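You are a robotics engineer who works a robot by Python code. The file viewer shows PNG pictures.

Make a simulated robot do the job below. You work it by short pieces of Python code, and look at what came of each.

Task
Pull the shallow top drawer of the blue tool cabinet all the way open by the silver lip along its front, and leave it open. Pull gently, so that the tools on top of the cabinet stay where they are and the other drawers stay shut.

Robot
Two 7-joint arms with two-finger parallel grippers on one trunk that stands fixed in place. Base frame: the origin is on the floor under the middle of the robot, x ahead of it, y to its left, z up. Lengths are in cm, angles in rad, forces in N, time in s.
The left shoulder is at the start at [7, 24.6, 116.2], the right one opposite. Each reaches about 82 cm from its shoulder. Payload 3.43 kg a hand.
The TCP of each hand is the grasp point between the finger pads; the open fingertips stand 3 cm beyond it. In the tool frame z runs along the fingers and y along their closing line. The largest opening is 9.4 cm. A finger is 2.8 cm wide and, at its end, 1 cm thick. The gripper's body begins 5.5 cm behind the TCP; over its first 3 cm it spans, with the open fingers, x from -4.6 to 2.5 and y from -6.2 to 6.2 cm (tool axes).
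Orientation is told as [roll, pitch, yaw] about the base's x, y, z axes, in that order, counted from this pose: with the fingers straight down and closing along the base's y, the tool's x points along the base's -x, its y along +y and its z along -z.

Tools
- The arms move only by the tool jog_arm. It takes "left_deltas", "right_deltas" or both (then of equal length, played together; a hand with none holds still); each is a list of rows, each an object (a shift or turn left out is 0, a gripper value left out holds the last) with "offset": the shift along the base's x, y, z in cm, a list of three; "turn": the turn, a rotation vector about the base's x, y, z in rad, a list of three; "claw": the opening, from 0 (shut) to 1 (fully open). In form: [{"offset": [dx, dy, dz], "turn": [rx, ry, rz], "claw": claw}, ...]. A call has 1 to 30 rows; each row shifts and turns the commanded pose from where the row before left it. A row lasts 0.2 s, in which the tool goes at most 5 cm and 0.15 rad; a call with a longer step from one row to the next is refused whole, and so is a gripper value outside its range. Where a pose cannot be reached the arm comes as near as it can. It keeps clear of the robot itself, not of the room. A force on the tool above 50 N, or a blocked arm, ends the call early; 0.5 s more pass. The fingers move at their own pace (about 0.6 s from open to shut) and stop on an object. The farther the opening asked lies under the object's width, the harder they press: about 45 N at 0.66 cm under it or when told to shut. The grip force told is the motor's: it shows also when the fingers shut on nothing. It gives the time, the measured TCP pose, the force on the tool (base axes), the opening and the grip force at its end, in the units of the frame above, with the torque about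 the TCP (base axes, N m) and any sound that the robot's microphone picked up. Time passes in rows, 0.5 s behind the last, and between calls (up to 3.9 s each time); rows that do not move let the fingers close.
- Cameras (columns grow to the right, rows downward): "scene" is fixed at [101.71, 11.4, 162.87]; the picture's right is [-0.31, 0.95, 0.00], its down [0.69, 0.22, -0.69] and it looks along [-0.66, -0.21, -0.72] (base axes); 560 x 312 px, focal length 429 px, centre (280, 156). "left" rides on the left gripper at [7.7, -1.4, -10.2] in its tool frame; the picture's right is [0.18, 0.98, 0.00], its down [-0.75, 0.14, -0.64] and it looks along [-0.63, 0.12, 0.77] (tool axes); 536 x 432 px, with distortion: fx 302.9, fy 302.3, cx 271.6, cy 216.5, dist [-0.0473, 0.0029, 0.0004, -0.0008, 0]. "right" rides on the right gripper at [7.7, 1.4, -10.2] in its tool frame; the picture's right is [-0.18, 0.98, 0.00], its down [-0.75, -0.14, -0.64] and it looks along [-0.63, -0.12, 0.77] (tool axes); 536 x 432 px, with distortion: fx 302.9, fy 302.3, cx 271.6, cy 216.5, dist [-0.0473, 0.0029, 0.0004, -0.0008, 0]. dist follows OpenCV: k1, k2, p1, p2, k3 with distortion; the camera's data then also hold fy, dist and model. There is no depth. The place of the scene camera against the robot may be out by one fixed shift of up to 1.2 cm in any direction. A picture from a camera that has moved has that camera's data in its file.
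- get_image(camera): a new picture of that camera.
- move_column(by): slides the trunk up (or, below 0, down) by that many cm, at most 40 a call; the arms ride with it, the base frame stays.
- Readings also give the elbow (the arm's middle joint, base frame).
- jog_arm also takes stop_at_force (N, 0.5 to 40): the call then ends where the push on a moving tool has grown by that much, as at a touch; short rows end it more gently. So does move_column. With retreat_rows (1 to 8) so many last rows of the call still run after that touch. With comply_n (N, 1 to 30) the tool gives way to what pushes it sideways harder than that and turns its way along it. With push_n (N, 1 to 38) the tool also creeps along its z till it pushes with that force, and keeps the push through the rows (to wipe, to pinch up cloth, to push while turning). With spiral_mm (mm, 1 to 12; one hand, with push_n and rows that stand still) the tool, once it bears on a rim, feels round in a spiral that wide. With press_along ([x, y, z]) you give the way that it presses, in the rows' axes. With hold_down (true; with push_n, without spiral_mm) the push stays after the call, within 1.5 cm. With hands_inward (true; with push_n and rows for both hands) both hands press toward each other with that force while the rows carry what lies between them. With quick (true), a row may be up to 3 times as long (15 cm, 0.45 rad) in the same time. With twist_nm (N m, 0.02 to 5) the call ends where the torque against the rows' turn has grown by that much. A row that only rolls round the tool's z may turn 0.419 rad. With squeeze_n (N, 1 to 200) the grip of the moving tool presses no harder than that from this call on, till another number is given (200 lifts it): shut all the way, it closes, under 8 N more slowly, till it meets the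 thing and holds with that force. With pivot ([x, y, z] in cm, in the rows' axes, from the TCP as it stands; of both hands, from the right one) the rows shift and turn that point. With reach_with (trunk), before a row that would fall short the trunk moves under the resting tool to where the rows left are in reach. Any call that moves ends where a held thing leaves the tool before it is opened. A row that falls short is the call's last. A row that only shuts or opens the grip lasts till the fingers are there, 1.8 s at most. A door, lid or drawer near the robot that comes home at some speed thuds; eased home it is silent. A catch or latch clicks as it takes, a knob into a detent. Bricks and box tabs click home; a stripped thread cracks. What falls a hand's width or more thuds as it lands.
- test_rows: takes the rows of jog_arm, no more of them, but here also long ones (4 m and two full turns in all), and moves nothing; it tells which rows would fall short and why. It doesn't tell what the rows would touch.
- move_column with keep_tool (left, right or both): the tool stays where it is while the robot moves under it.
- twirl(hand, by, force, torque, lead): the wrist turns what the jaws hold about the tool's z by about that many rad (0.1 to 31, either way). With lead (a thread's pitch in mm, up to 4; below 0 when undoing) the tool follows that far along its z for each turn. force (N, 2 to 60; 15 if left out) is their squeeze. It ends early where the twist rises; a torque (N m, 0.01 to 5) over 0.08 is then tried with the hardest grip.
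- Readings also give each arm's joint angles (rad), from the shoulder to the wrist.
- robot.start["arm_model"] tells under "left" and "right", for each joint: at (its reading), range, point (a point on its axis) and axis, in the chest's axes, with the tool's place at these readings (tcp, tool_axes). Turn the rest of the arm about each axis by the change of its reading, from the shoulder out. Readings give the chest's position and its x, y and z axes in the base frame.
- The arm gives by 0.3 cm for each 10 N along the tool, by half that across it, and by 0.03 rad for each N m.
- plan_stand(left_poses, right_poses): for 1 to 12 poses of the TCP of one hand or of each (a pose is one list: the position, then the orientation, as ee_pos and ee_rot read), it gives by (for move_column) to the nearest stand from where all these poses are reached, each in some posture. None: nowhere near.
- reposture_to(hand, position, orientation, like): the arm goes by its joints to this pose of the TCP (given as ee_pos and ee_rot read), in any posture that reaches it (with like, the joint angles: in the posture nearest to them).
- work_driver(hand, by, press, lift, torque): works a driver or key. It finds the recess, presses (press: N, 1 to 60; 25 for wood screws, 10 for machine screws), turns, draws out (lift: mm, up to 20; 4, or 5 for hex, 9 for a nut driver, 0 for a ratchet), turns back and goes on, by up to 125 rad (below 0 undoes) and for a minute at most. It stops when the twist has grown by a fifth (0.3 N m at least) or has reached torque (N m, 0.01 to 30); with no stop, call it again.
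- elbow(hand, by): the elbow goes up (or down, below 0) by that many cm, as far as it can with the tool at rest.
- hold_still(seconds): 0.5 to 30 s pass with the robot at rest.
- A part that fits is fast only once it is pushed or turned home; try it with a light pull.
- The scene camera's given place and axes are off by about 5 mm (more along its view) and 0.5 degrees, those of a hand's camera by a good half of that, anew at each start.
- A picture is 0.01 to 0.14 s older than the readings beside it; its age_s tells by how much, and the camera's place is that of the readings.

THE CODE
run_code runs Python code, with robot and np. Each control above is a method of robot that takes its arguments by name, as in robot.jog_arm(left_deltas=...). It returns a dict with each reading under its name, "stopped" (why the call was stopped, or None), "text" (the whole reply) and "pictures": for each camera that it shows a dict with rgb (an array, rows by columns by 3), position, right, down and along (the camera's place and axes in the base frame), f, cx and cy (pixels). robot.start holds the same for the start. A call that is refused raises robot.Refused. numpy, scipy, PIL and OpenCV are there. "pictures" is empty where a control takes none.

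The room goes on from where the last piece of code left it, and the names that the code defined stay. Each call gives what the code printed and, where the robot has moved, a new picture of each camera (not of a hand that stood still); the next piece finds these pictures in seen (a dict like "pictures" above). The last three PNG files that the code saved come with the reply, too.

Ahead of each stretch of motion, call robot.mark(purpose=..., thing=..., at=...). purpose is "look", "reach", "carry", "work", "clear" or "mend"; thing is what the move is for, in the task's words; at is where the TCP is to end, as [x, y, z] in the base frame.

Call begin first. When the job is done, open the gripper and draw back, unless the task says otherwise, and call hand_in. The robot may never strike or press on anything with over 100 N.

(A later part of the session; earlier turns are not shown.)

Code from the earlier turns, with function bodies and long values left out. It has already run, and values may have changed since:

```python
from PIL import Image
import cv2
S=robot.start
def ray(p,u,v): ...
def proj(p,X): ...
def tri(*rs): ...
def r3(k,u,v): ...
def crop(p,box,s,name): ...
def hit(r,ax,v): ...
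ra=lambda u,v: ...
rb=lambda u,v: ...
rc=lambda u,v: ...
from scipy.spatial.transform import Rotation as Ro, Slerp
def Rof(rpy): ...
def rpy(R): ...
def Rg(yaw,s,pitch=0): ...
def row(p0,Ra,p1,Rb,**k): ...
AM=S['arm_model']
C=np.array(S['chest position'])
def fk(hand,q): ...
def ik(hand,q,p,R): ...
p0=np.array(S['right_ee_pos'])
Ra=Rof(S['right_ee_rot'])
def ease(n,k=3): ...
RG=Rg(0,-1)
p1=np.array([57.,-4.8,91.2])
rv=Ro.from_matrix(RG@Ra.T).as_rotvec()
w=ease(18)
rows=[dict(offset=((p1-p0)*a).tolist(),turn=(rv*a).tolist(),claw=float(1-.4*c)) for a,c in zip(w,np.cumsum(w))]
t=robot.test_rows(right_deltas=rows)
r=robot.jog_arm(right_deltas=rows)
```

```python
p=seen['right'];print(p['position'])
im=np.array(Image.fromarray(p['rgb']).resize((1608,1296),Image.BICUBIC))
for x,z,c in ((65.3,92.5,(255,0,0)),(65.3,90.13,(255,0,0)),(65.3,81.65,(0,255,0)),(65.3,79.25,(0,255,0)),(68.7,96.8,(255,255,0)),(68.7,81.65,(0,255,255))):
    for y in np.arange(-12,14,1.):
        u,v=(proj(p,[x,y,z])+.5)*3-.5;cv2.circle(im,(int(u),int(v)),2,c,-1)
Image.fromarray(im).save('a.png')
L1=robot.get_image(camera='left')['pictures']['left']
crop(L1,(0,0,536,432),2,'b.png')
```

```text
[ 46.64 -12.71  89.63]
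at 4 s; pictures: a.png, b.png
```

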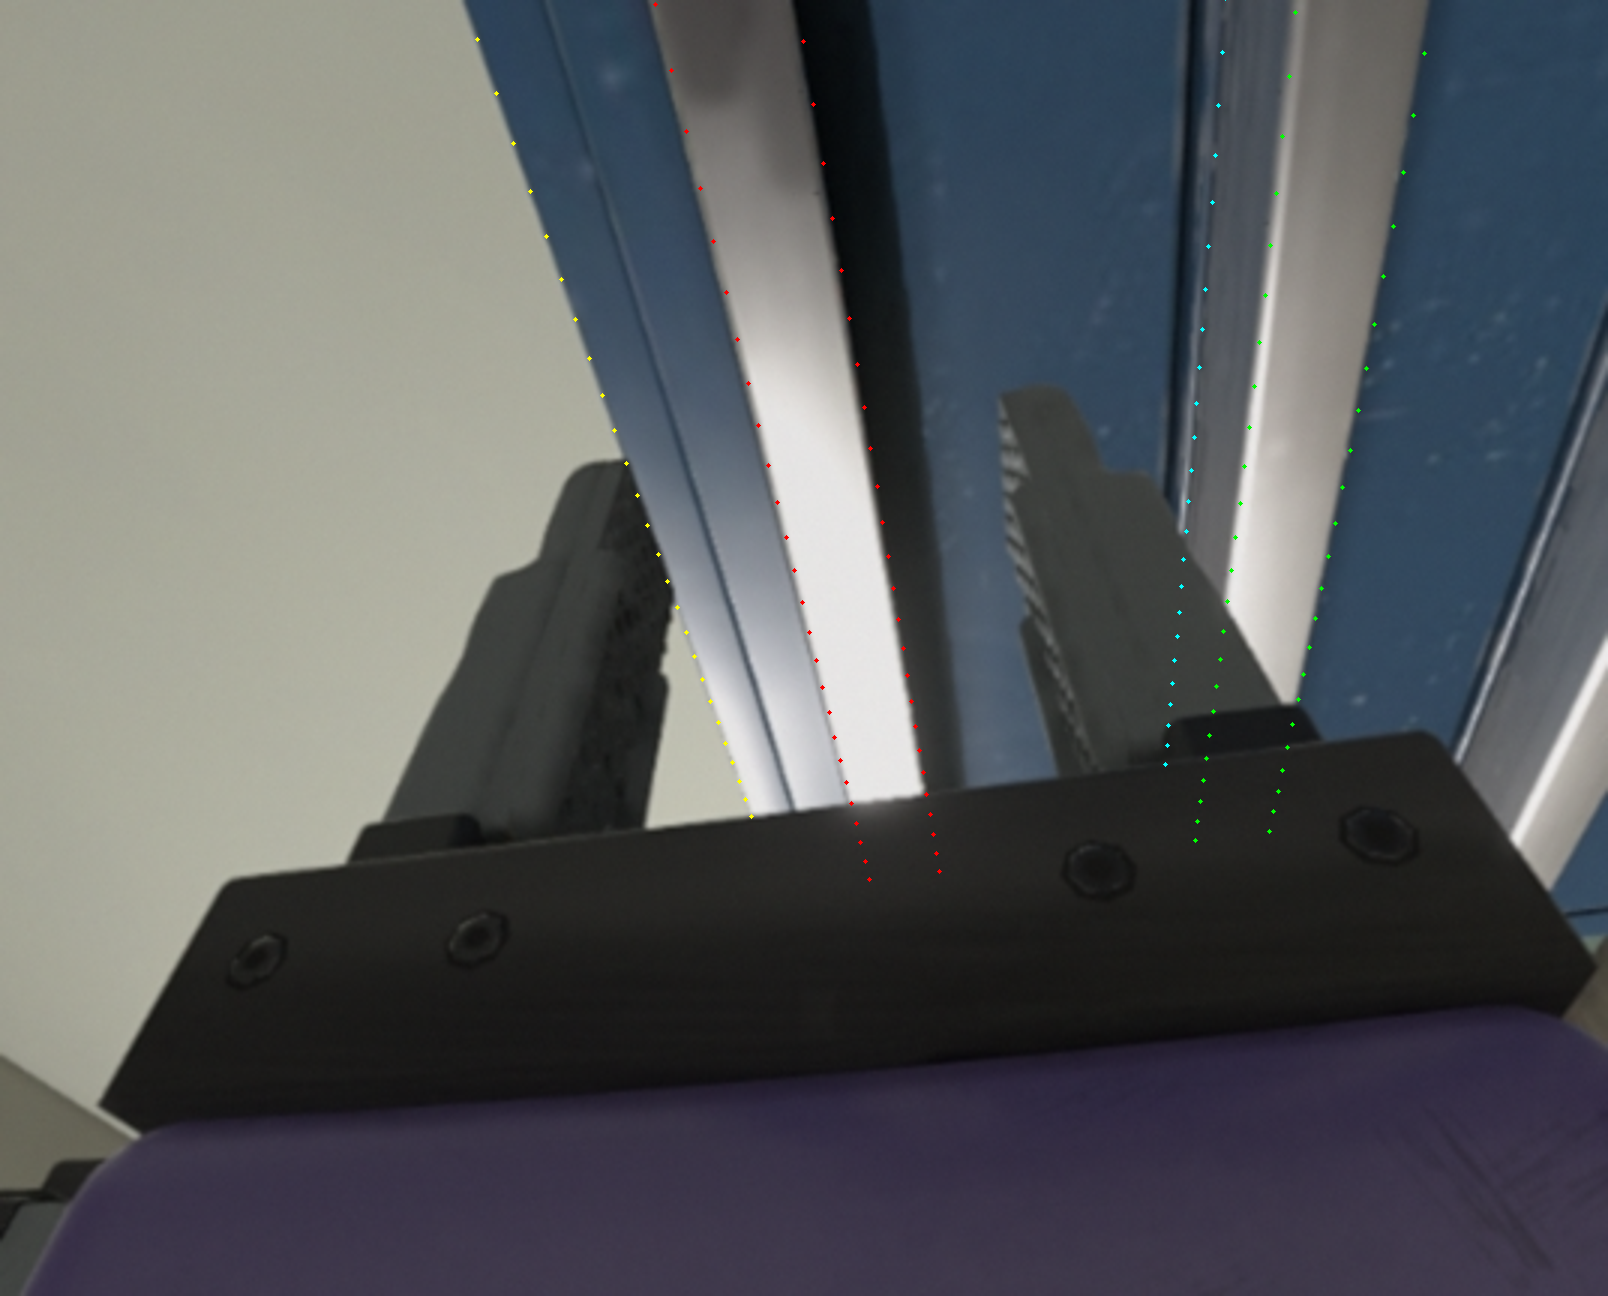

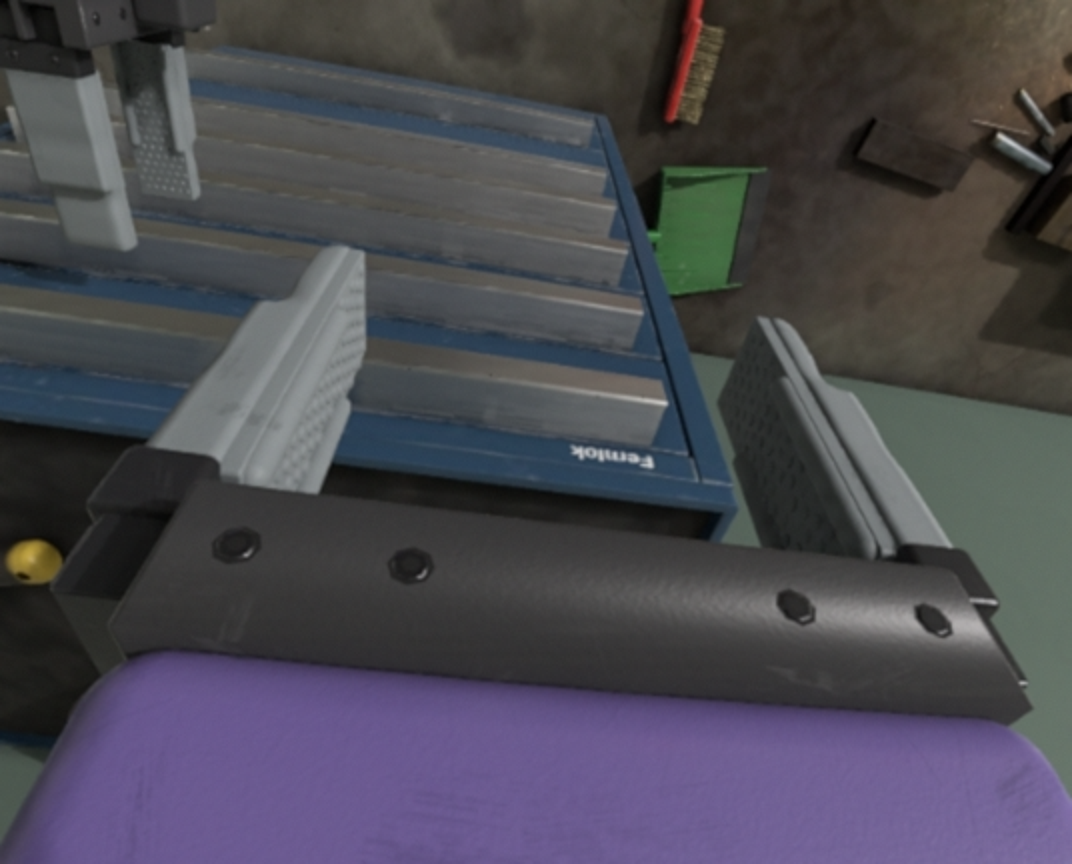

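```python
w=np.array([.1,.2,.23,.2,.14,.09,.04])
rows=[dict(offset=[8.0*a,0,0.17*a],claw=float(.6-.15*c)) for a,c in zip(w,np.cumsum(w))]
print(robot.test_rows(right_deltas=rows)['text'])
def show(r): print({k:r[k] for k in r if k.startswith('right') or k in('stopped','clock','chest position') or 'sound' in k})
r=robot.jog_arm(right_deltas=rows);show(r)
if r['stopped'] is None and abs(r['right_ee_pos'][2]-91.3)<.25 and np.linalg.norm(r['right_wrist_force'])<4:
    r=robot.jog_arm(right_deltas=[dict(claw=0)]);print(r['text'])
```

```text
every row is in reach
{'stopped': None, 'clock': 5.8, 'right_ee_pos': [64.98, -4.81, 91.24], 'right_ee_rot': [-1.566, 0.002, 1.567], 'right_wrist_force': [0.4, 0.0, 0.7], 'right_moment': [0.01, -0.01, 0.02], 'right_opening': 4.29, 'right_grasp_force': 0.0, 'right_joint angles': [0.958, 0.391, 1.63, 1.473, -1.033, 1.349, 3.004], 'right_elbow': [29.61, -32.91, 100.36], "right joints allow a turn about the tool's z of": [0.0, -6.283], 'chest position': [0.0, -0.12, 116.21]}
clock: 6.7
left_ee_pos: [53.28, 14.94, 110.48]
left_ee_rot: [-0.001, -0.001, 0.0]
left_wrist_force: [-0.4, -0.1, 0.0]
left_mean force: [-0.27, -0.23, 0.14]
left_moment: [-0.02, 0.03, 0.0]
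left_opening: 9.39
left_grasp_force: 0.1
left_joint angles: [2.595, 0.166, 0.438, 1.527, 0.016, -1.405, 0.86]
left_elbow: [24.25, 28.07, 139.44]
right_ee_pos: [64.85, -4.95, 91.54]
right_ee_rot: [-1.572, -0.001, 1.571]
right_wrist_force: [-2.4, 1.6, 5.2]
right_mean force: [-1.5, -0.14, 3.91]
right_moment: [-0.05, -0.11, -0.4]
right_opening: 2.34
right_grasp_force: 44.9
right_joint angles: [0.96, 0.393, 1.63, 1.478, -1.035, 1.349, 3.004]
right_elbow: [30.13, -32.87, 100.28]
right joints allow a turn about the tool's z of: [0.0, -6.283]
trunk travel left (down, up): [-74.2, 9.8]
chest position: [-0.16, 0.17, 116.2]
chest axes: [[1.0, 0.0, 0.0011], [0.0, 1.0, -0.0001], [-0.0011, 0.0001, 1.0]]
at 7 s; pictures: scene, right
```

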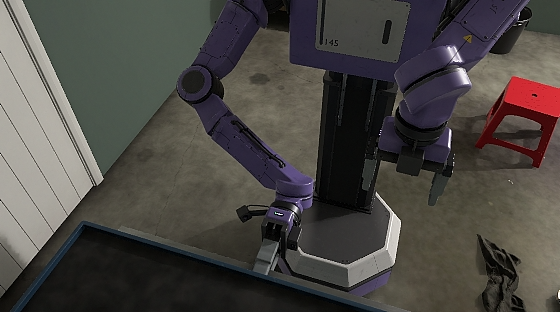

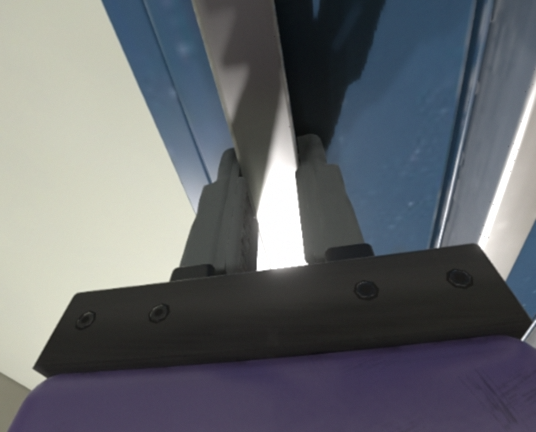

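```python
G0=seen['right']
robot.mark(purpose='work',thing='top drawer of the blue tool cabinet',at=[28,-4.8,91.4])
rows=[dict(offset=[-.5,0,0]) for _ in range(10)]
r=robot.jog_arm(right_deltas=rows,stop_at_force=32);print(r['text'])
crop(robot.get_image(camera='left')['pictures']['left'],(0,0,536,432),2,'b.png')
```

```text
clock: 9.2
left_ee_pos: [53.36, 14.98, 110.57]
left_ee_rot: [-0.001, 0.001, 0.0]
left_wrist_force: [-0.4, 0.5, -0.2]
left_moment: [-0.01, 0.02, -0.03]
left_opening: 9.39
left_grasp_force: 0.0
left_joint angles: [2.595, 0.166, 0.438, 1.527, 0.017, -1.407, 0.86]
left_elbow: [24.25, 28.07, 139.44]
right_ee_pos: [60.24, -4.91, 91.63]
right_ee_rot: [-1.577, 0.0, 1.57]
right_wrist_force: [4.0, 1.3, 3.1]
right_moment: [0.02, -0.15, -0.13]
right_opening: 2.34
right_grasp_force: 44.7
right_joint angles: [0.923, 0.463, 1.597, 1.662, -1.114, 1.499, 2.918]
right_elbow: [28.65, -34.97, 99.5]
right joints allow a turn about the tool's z of: [0.175, -6.283]
trunk travel left (down, up): [-74.2, 9.8]
chest position: [0.03, 0.04, 116.34]
chest axes: [[1.0, 0.0002, -0.0002], [-0.0002, 1.0, -0.0002], [0.0002, 0.0002, 1.0]]
at 9 s; pictures: scene, right, b.png
```

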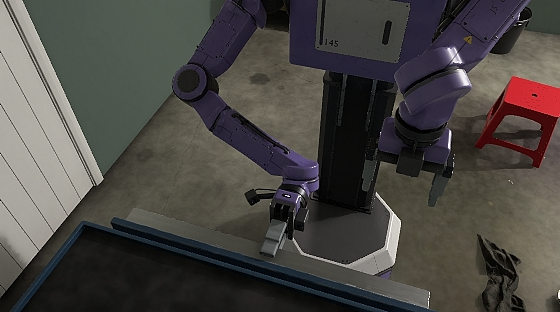

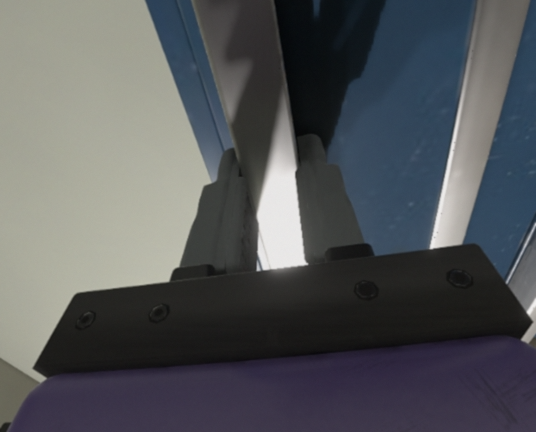

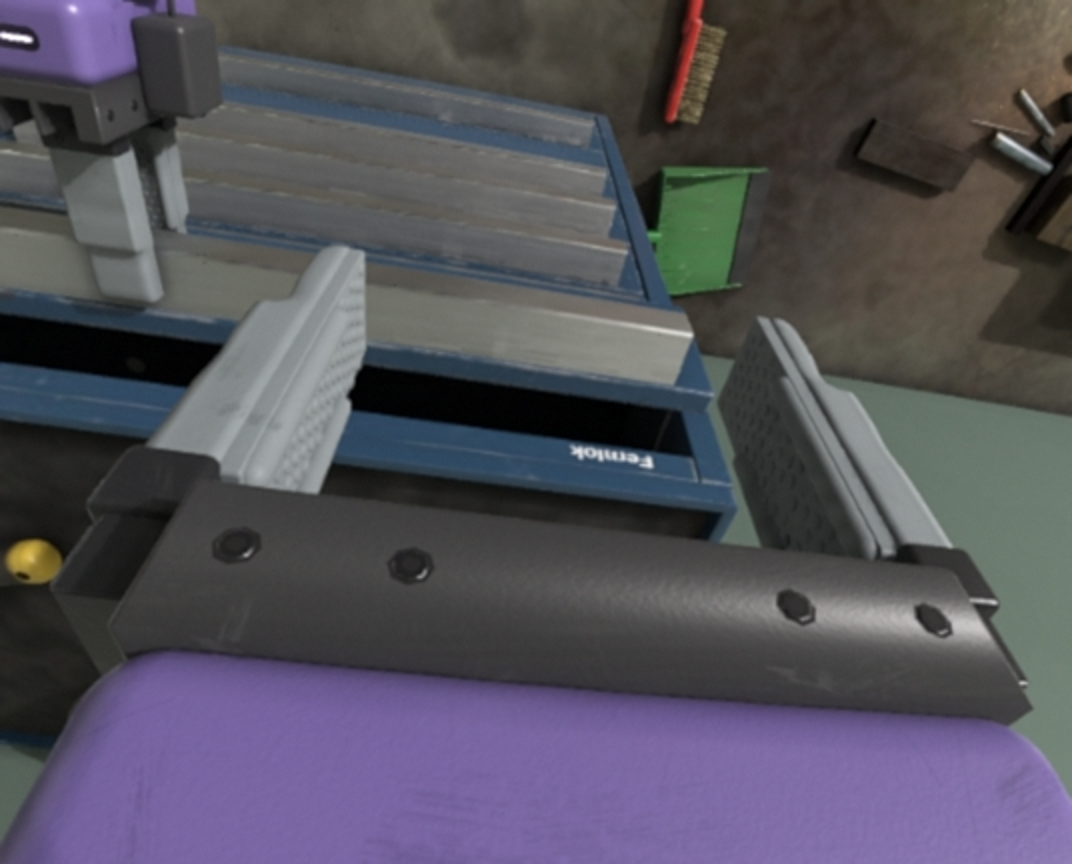

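```python
rows=[dict(offset=[-1.5,0,0]) for _ in range(12)]
print(robot.test_rows(right_deltas=rows+rows+rows[:2])['text'])
r=robot.jog_arm(right_deltas=rows,stop_at_force=12);show(r)
if r['stopped'] is None and r['right_elbow'][0]<25:
    r=robot.jog_arm(right_deltas=rows,stop_at_force=10);print(r['text'])
crop(robot.get_image(camera='left')['pictures']['left'],(0,0,536,432),2,'b.png')
```

```text
every row is in reach
{'stopped': None, 'clock': 16.8, 'right_ee_pos': [42.22, -4.91, 91.61], 'right_ee_rot': [-1.578, 0.002, 1.568], 'right_wrist_force': [2.0, -3.6, 10.3], 'right_moment': [-0.35, 0.1, -0.57], 'right_opening': 2.34, 'right_grasp_force': 44.9, 'right_joint angles': [0.667, 0.581, 1.492, 2.129, -1.597, 1.974, 2.55], 'right_elbow': [22.72, -37.98, 95.91], "right joints allow a turn about the tool's z of": [0.349, -5.585], 'chest position': [-0.12, -0.06, 116.21]}
clock: 23.7
left_ee_pos: [53.58, 14.9, 110.41]
left_ee_rot: [-0.001, 0.001, 0.0]
left_wrist_force: [1.4, -0.9, -0.4]
left_moment: [0.04, 0.04, 0.02]
left_opening: 9.39
left_grasp_force: 0.0
left_joint angles: [2.597, 0.166, 0.438, 1.527, 0.017, -1.407, 0.86]
left_elbow: [24.25, 28.07, 139.44]
right_ee_pos: [27.44, -4.79, 91.53]
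right_ee_rot: [-1.576, 0.0, 1.567]
right_wrist_force: [-2.1, 0.6, 0.7]
right_moment: [-0.11, -0.07, -0.43]
right_opening: 2.34
right_grasp_force: 44.8
right_joint angles: [0.271, 0.578, 1.396, 2.279, -2.175, 2.162, 2.288]
right_elbow: [13.33, -38.21, 91.21]
right joints allow a turn about the tool's z of: [1.047, -6.283]
trunk travel left (down, up): [-74.2, 9.8]
chest position: [0.11, -0.03, 116.3]
chest axes: [[1.0, -0.0001, -0.0005], [0.0001, 1.0, 0.0], [0.0005, 0.0, 1.0]]
stopped in row 11 (right hand): the force on the tool changed by as much as was asked; the commanded pose now lies on the row's line, as far along as the tool got
at 24 s; pictures: scene, right, b.png
```

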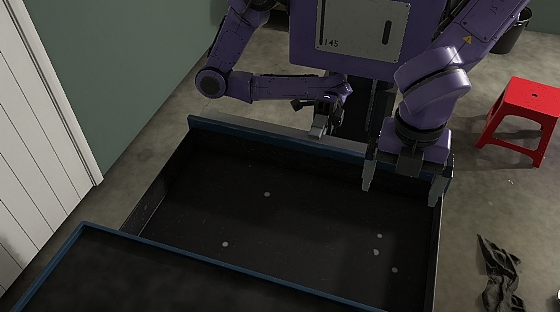

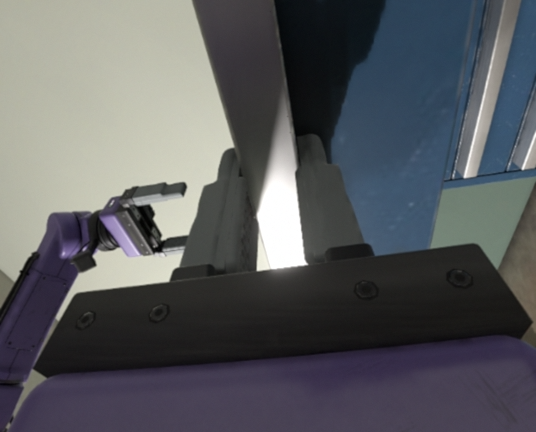

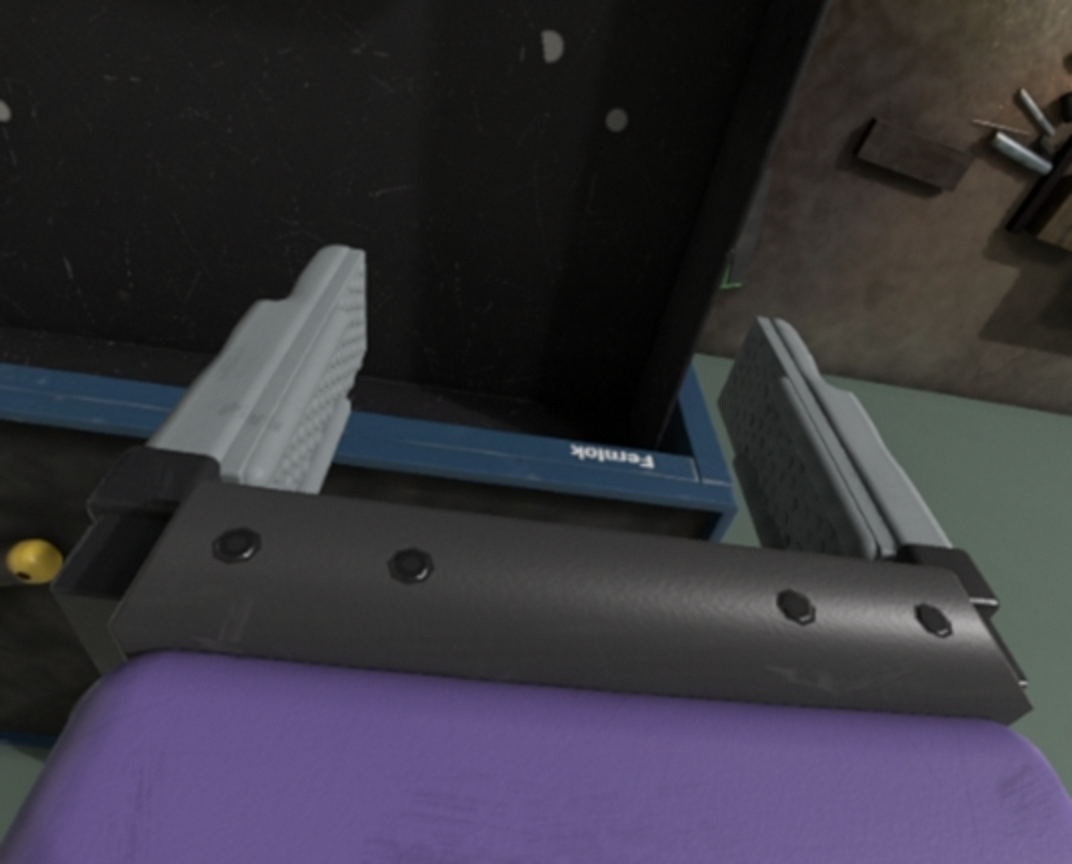

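```python
L2=robot.get_image(camera='left')['pictures']['left']
print('back wall foot',hit(ray(L2,220,194),2,83.),hit(ray(L2,50,170),2,83.))
r=robot.jog_arm(right_deltas=[dict(offset=[-.15,0,0]) for _ in range(5)]+[dict(offset=[0,0,0])]*3,stop_at_force=22);print(r['text'])
```

```text
back wall foot [73.88 10.91 83.  ] [ 74.08 -14.15  83.  ]
clock: 25.4
left_ee_pos: [53.67, 15.04, 110.36]
left_ee_rot: [0.001, 0.003, 0.001]
left_wrist_force: [0.7, -0.2, -2.1]
left_mean force: [0.86, -0.13, -0.13]
left_moment: [0.02, 0.01, -0.01]
left_opening: 9.39
left_grasp_force: 0.0
left_joint angles: [2.597, 0.166, 0.438, 1.529, 0.016, -1.405, 0.859]
left_elbow: [24.25, 28.07, 139.44]
right_ee_pos: [27.44, -4.79, 91.53]
right_ee_rot: [-1.576, 0.0, 1.566]
right_wrist_force: [14.3, 2.1, -3.1]
right_mean force: [14.4, 1.96, -2.81]
right_moment: [0.02, -0.04, -0.03]
right_opening: 2.34
right_grasp_force: 44.8
right_joint angles: [0.264, 0.576, 1.393, 2.279, -2.187, 2.166, 2.285]
right_elbow: [13.27, -38.13, 91.36]
right joints allow a turn about the tool's z of: [1.047, -6.283]
trunk travel left (down, up): [-74.2, 9.8]
chest position: [0.39, 0.04, 116.22]
chest axes: [[1.0, 0.0001, -0.0028], [-0.0001, 1.0, -0.0004], [0.0028, 0.0004, 1.0]]
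at 25 s; pictures: scene
```

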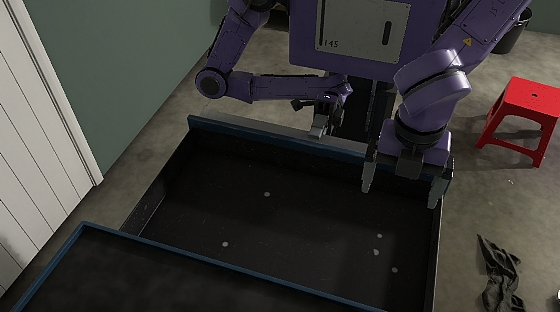

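```python
rows=[dict(claw=.45),dict(claw=.7),dict(offset=[-.4,0,0],claw=1),dict(offset=[-1.2,0,0]),dict(offset=[-1.8,-.3,0]),dict(offset=[-1.8,-1.2,0],turn=[0,0,.04]),dict(offset=[-1.4,-2.2,0],turn=[0,0,.09]),dict(offset=[-1.2,-2.6,0],turn=[0,0,.11]),dict(offset=[-1.0,-2.4,0],turn=[0,0,.11]),dict(offset=[-.7,-1.6,0],turn=[0,0,.08]),dict(offset=[-.3,-.7,0],turn=[0,0,.03])]
t=robot.test_rows(right_deltas=rows);print(t['text'])
if 'every row is in reach' in t['text']:
    robot.mark(purpose='clear',thing='silver lip of the top drawer',at=[16.9,-15.8,91.5])
    r=robot.jog_arm(right_deltas=rows);print(r['text'])
    crop(robot.get_image(camera='left')['pictures']['left'],(0,0,536,432),2,'b.png')
    sc=robot.get_image(camera='scene')['pictures']['scene'];crop(sc,(0,0,560,312),3,'a.png')
```

```text
every row is in reach
clock: 29.2
left_ee_pos: [53.48, 14.87, 110.4]
left_ee_rot: [-0.001, 0.0, -0.001]
left_wrist_force: [-0.5, 0.8, -0.4]
left_moment: [0.05, 0.01, -0.02]
left_opening: 9.39
left_grasp_force: 0.1
left_joint angles: [2.595, 0.166, 0.438, 1.529, 0.016, -1.405, 0.859]
left_elbow: [24.34, 27.92, 139.47]
right_ee_pos: [16.67, -15.92, 91.64]
right_ee_rot: [-1.574, -0.002, 2.028]
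right_wrist_force: [0.8, 0.1, -0.2]
right_moment: [-0.01, 0.03, 0.01]
right_opening: 9.35
right_grasp_force: 0.0
right_joint angles: [0.579, 1.302, 0.691, 2.494, -2.466, 1.758, 3.002]
right_elbow: [10.3, -52.09, 106.93]
right joints allow a turn about the tool's z of: [0.698, -1.92]
trunk travel left (down, up): [-74.2, 9.8]
chest position: [0.08, -0.05, 116.22]
chest axes: [[1.0, 0.0, -0.0001], [0.0, 1.0, 0.0001], [0.0001, -0.0001, 1.0]]
at 29 s; pictures: scene, right, b.png, a.png
```

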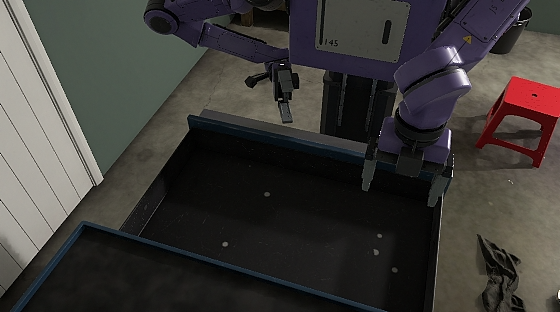

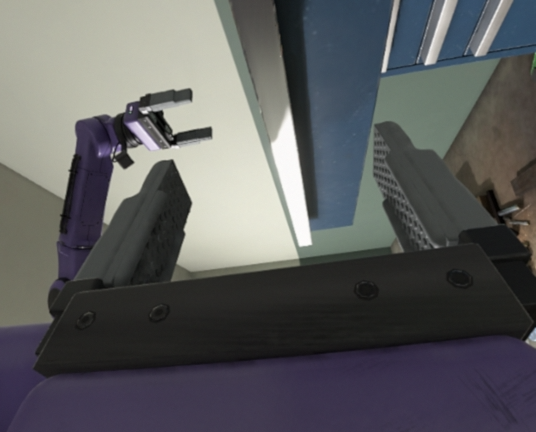

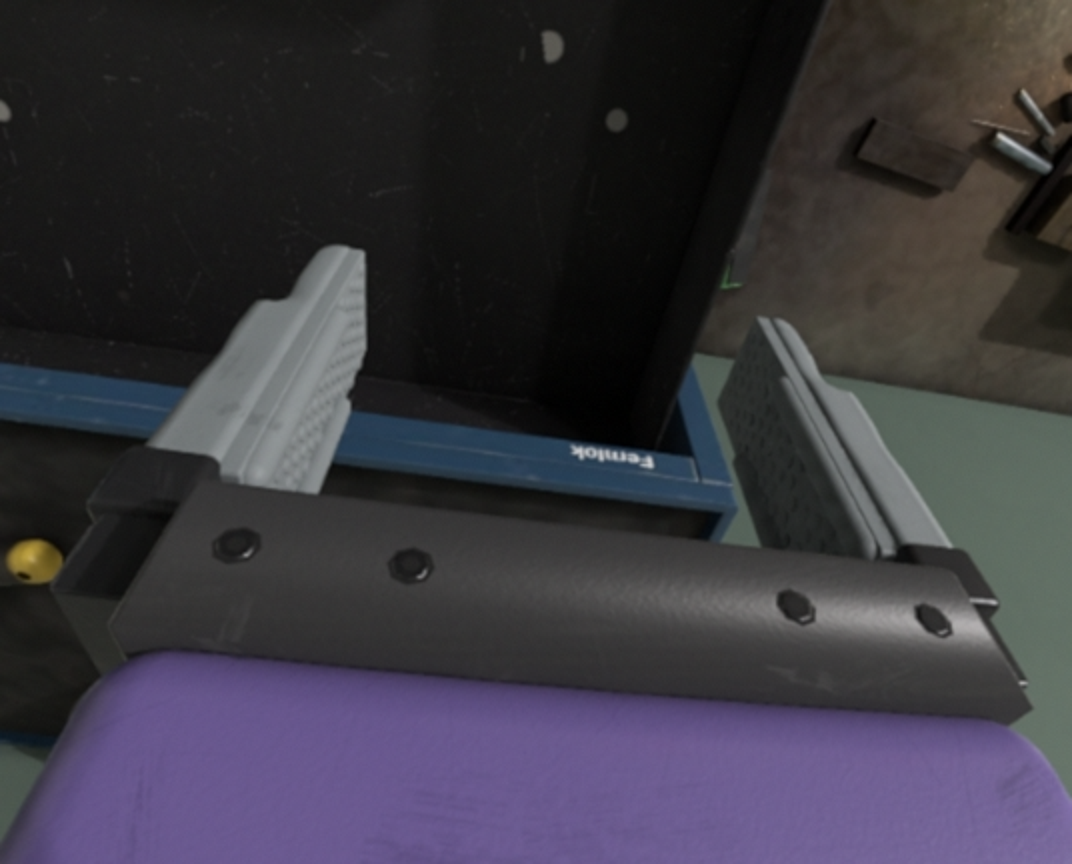

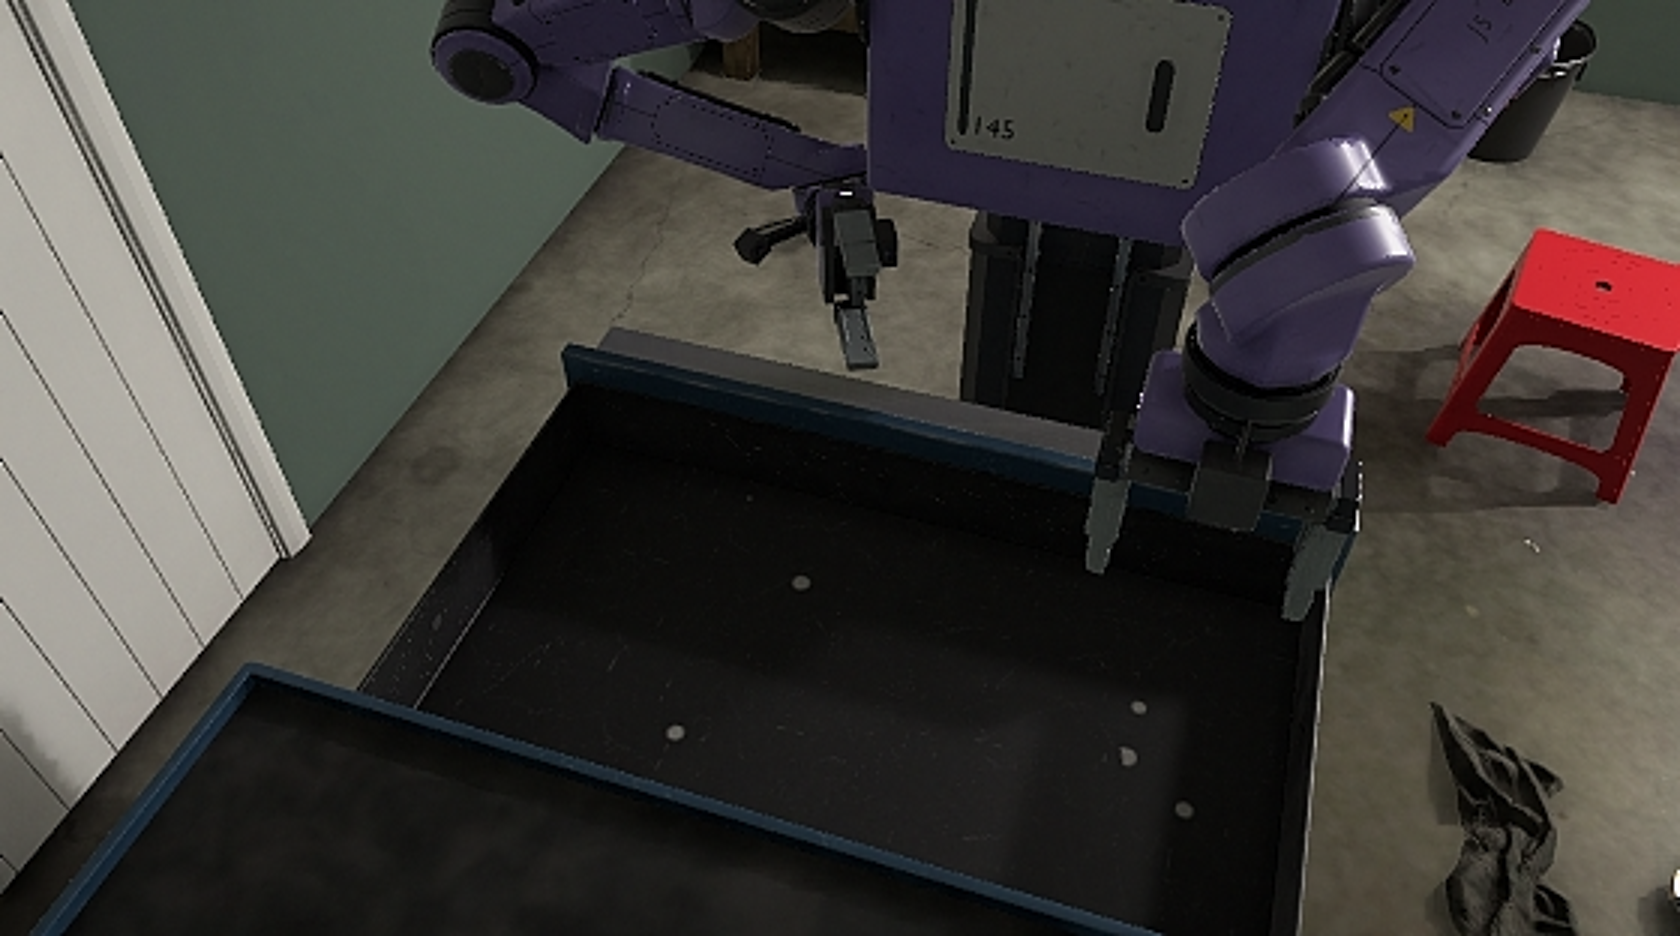

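Request:
hand_in()

```text
Handed in.
```

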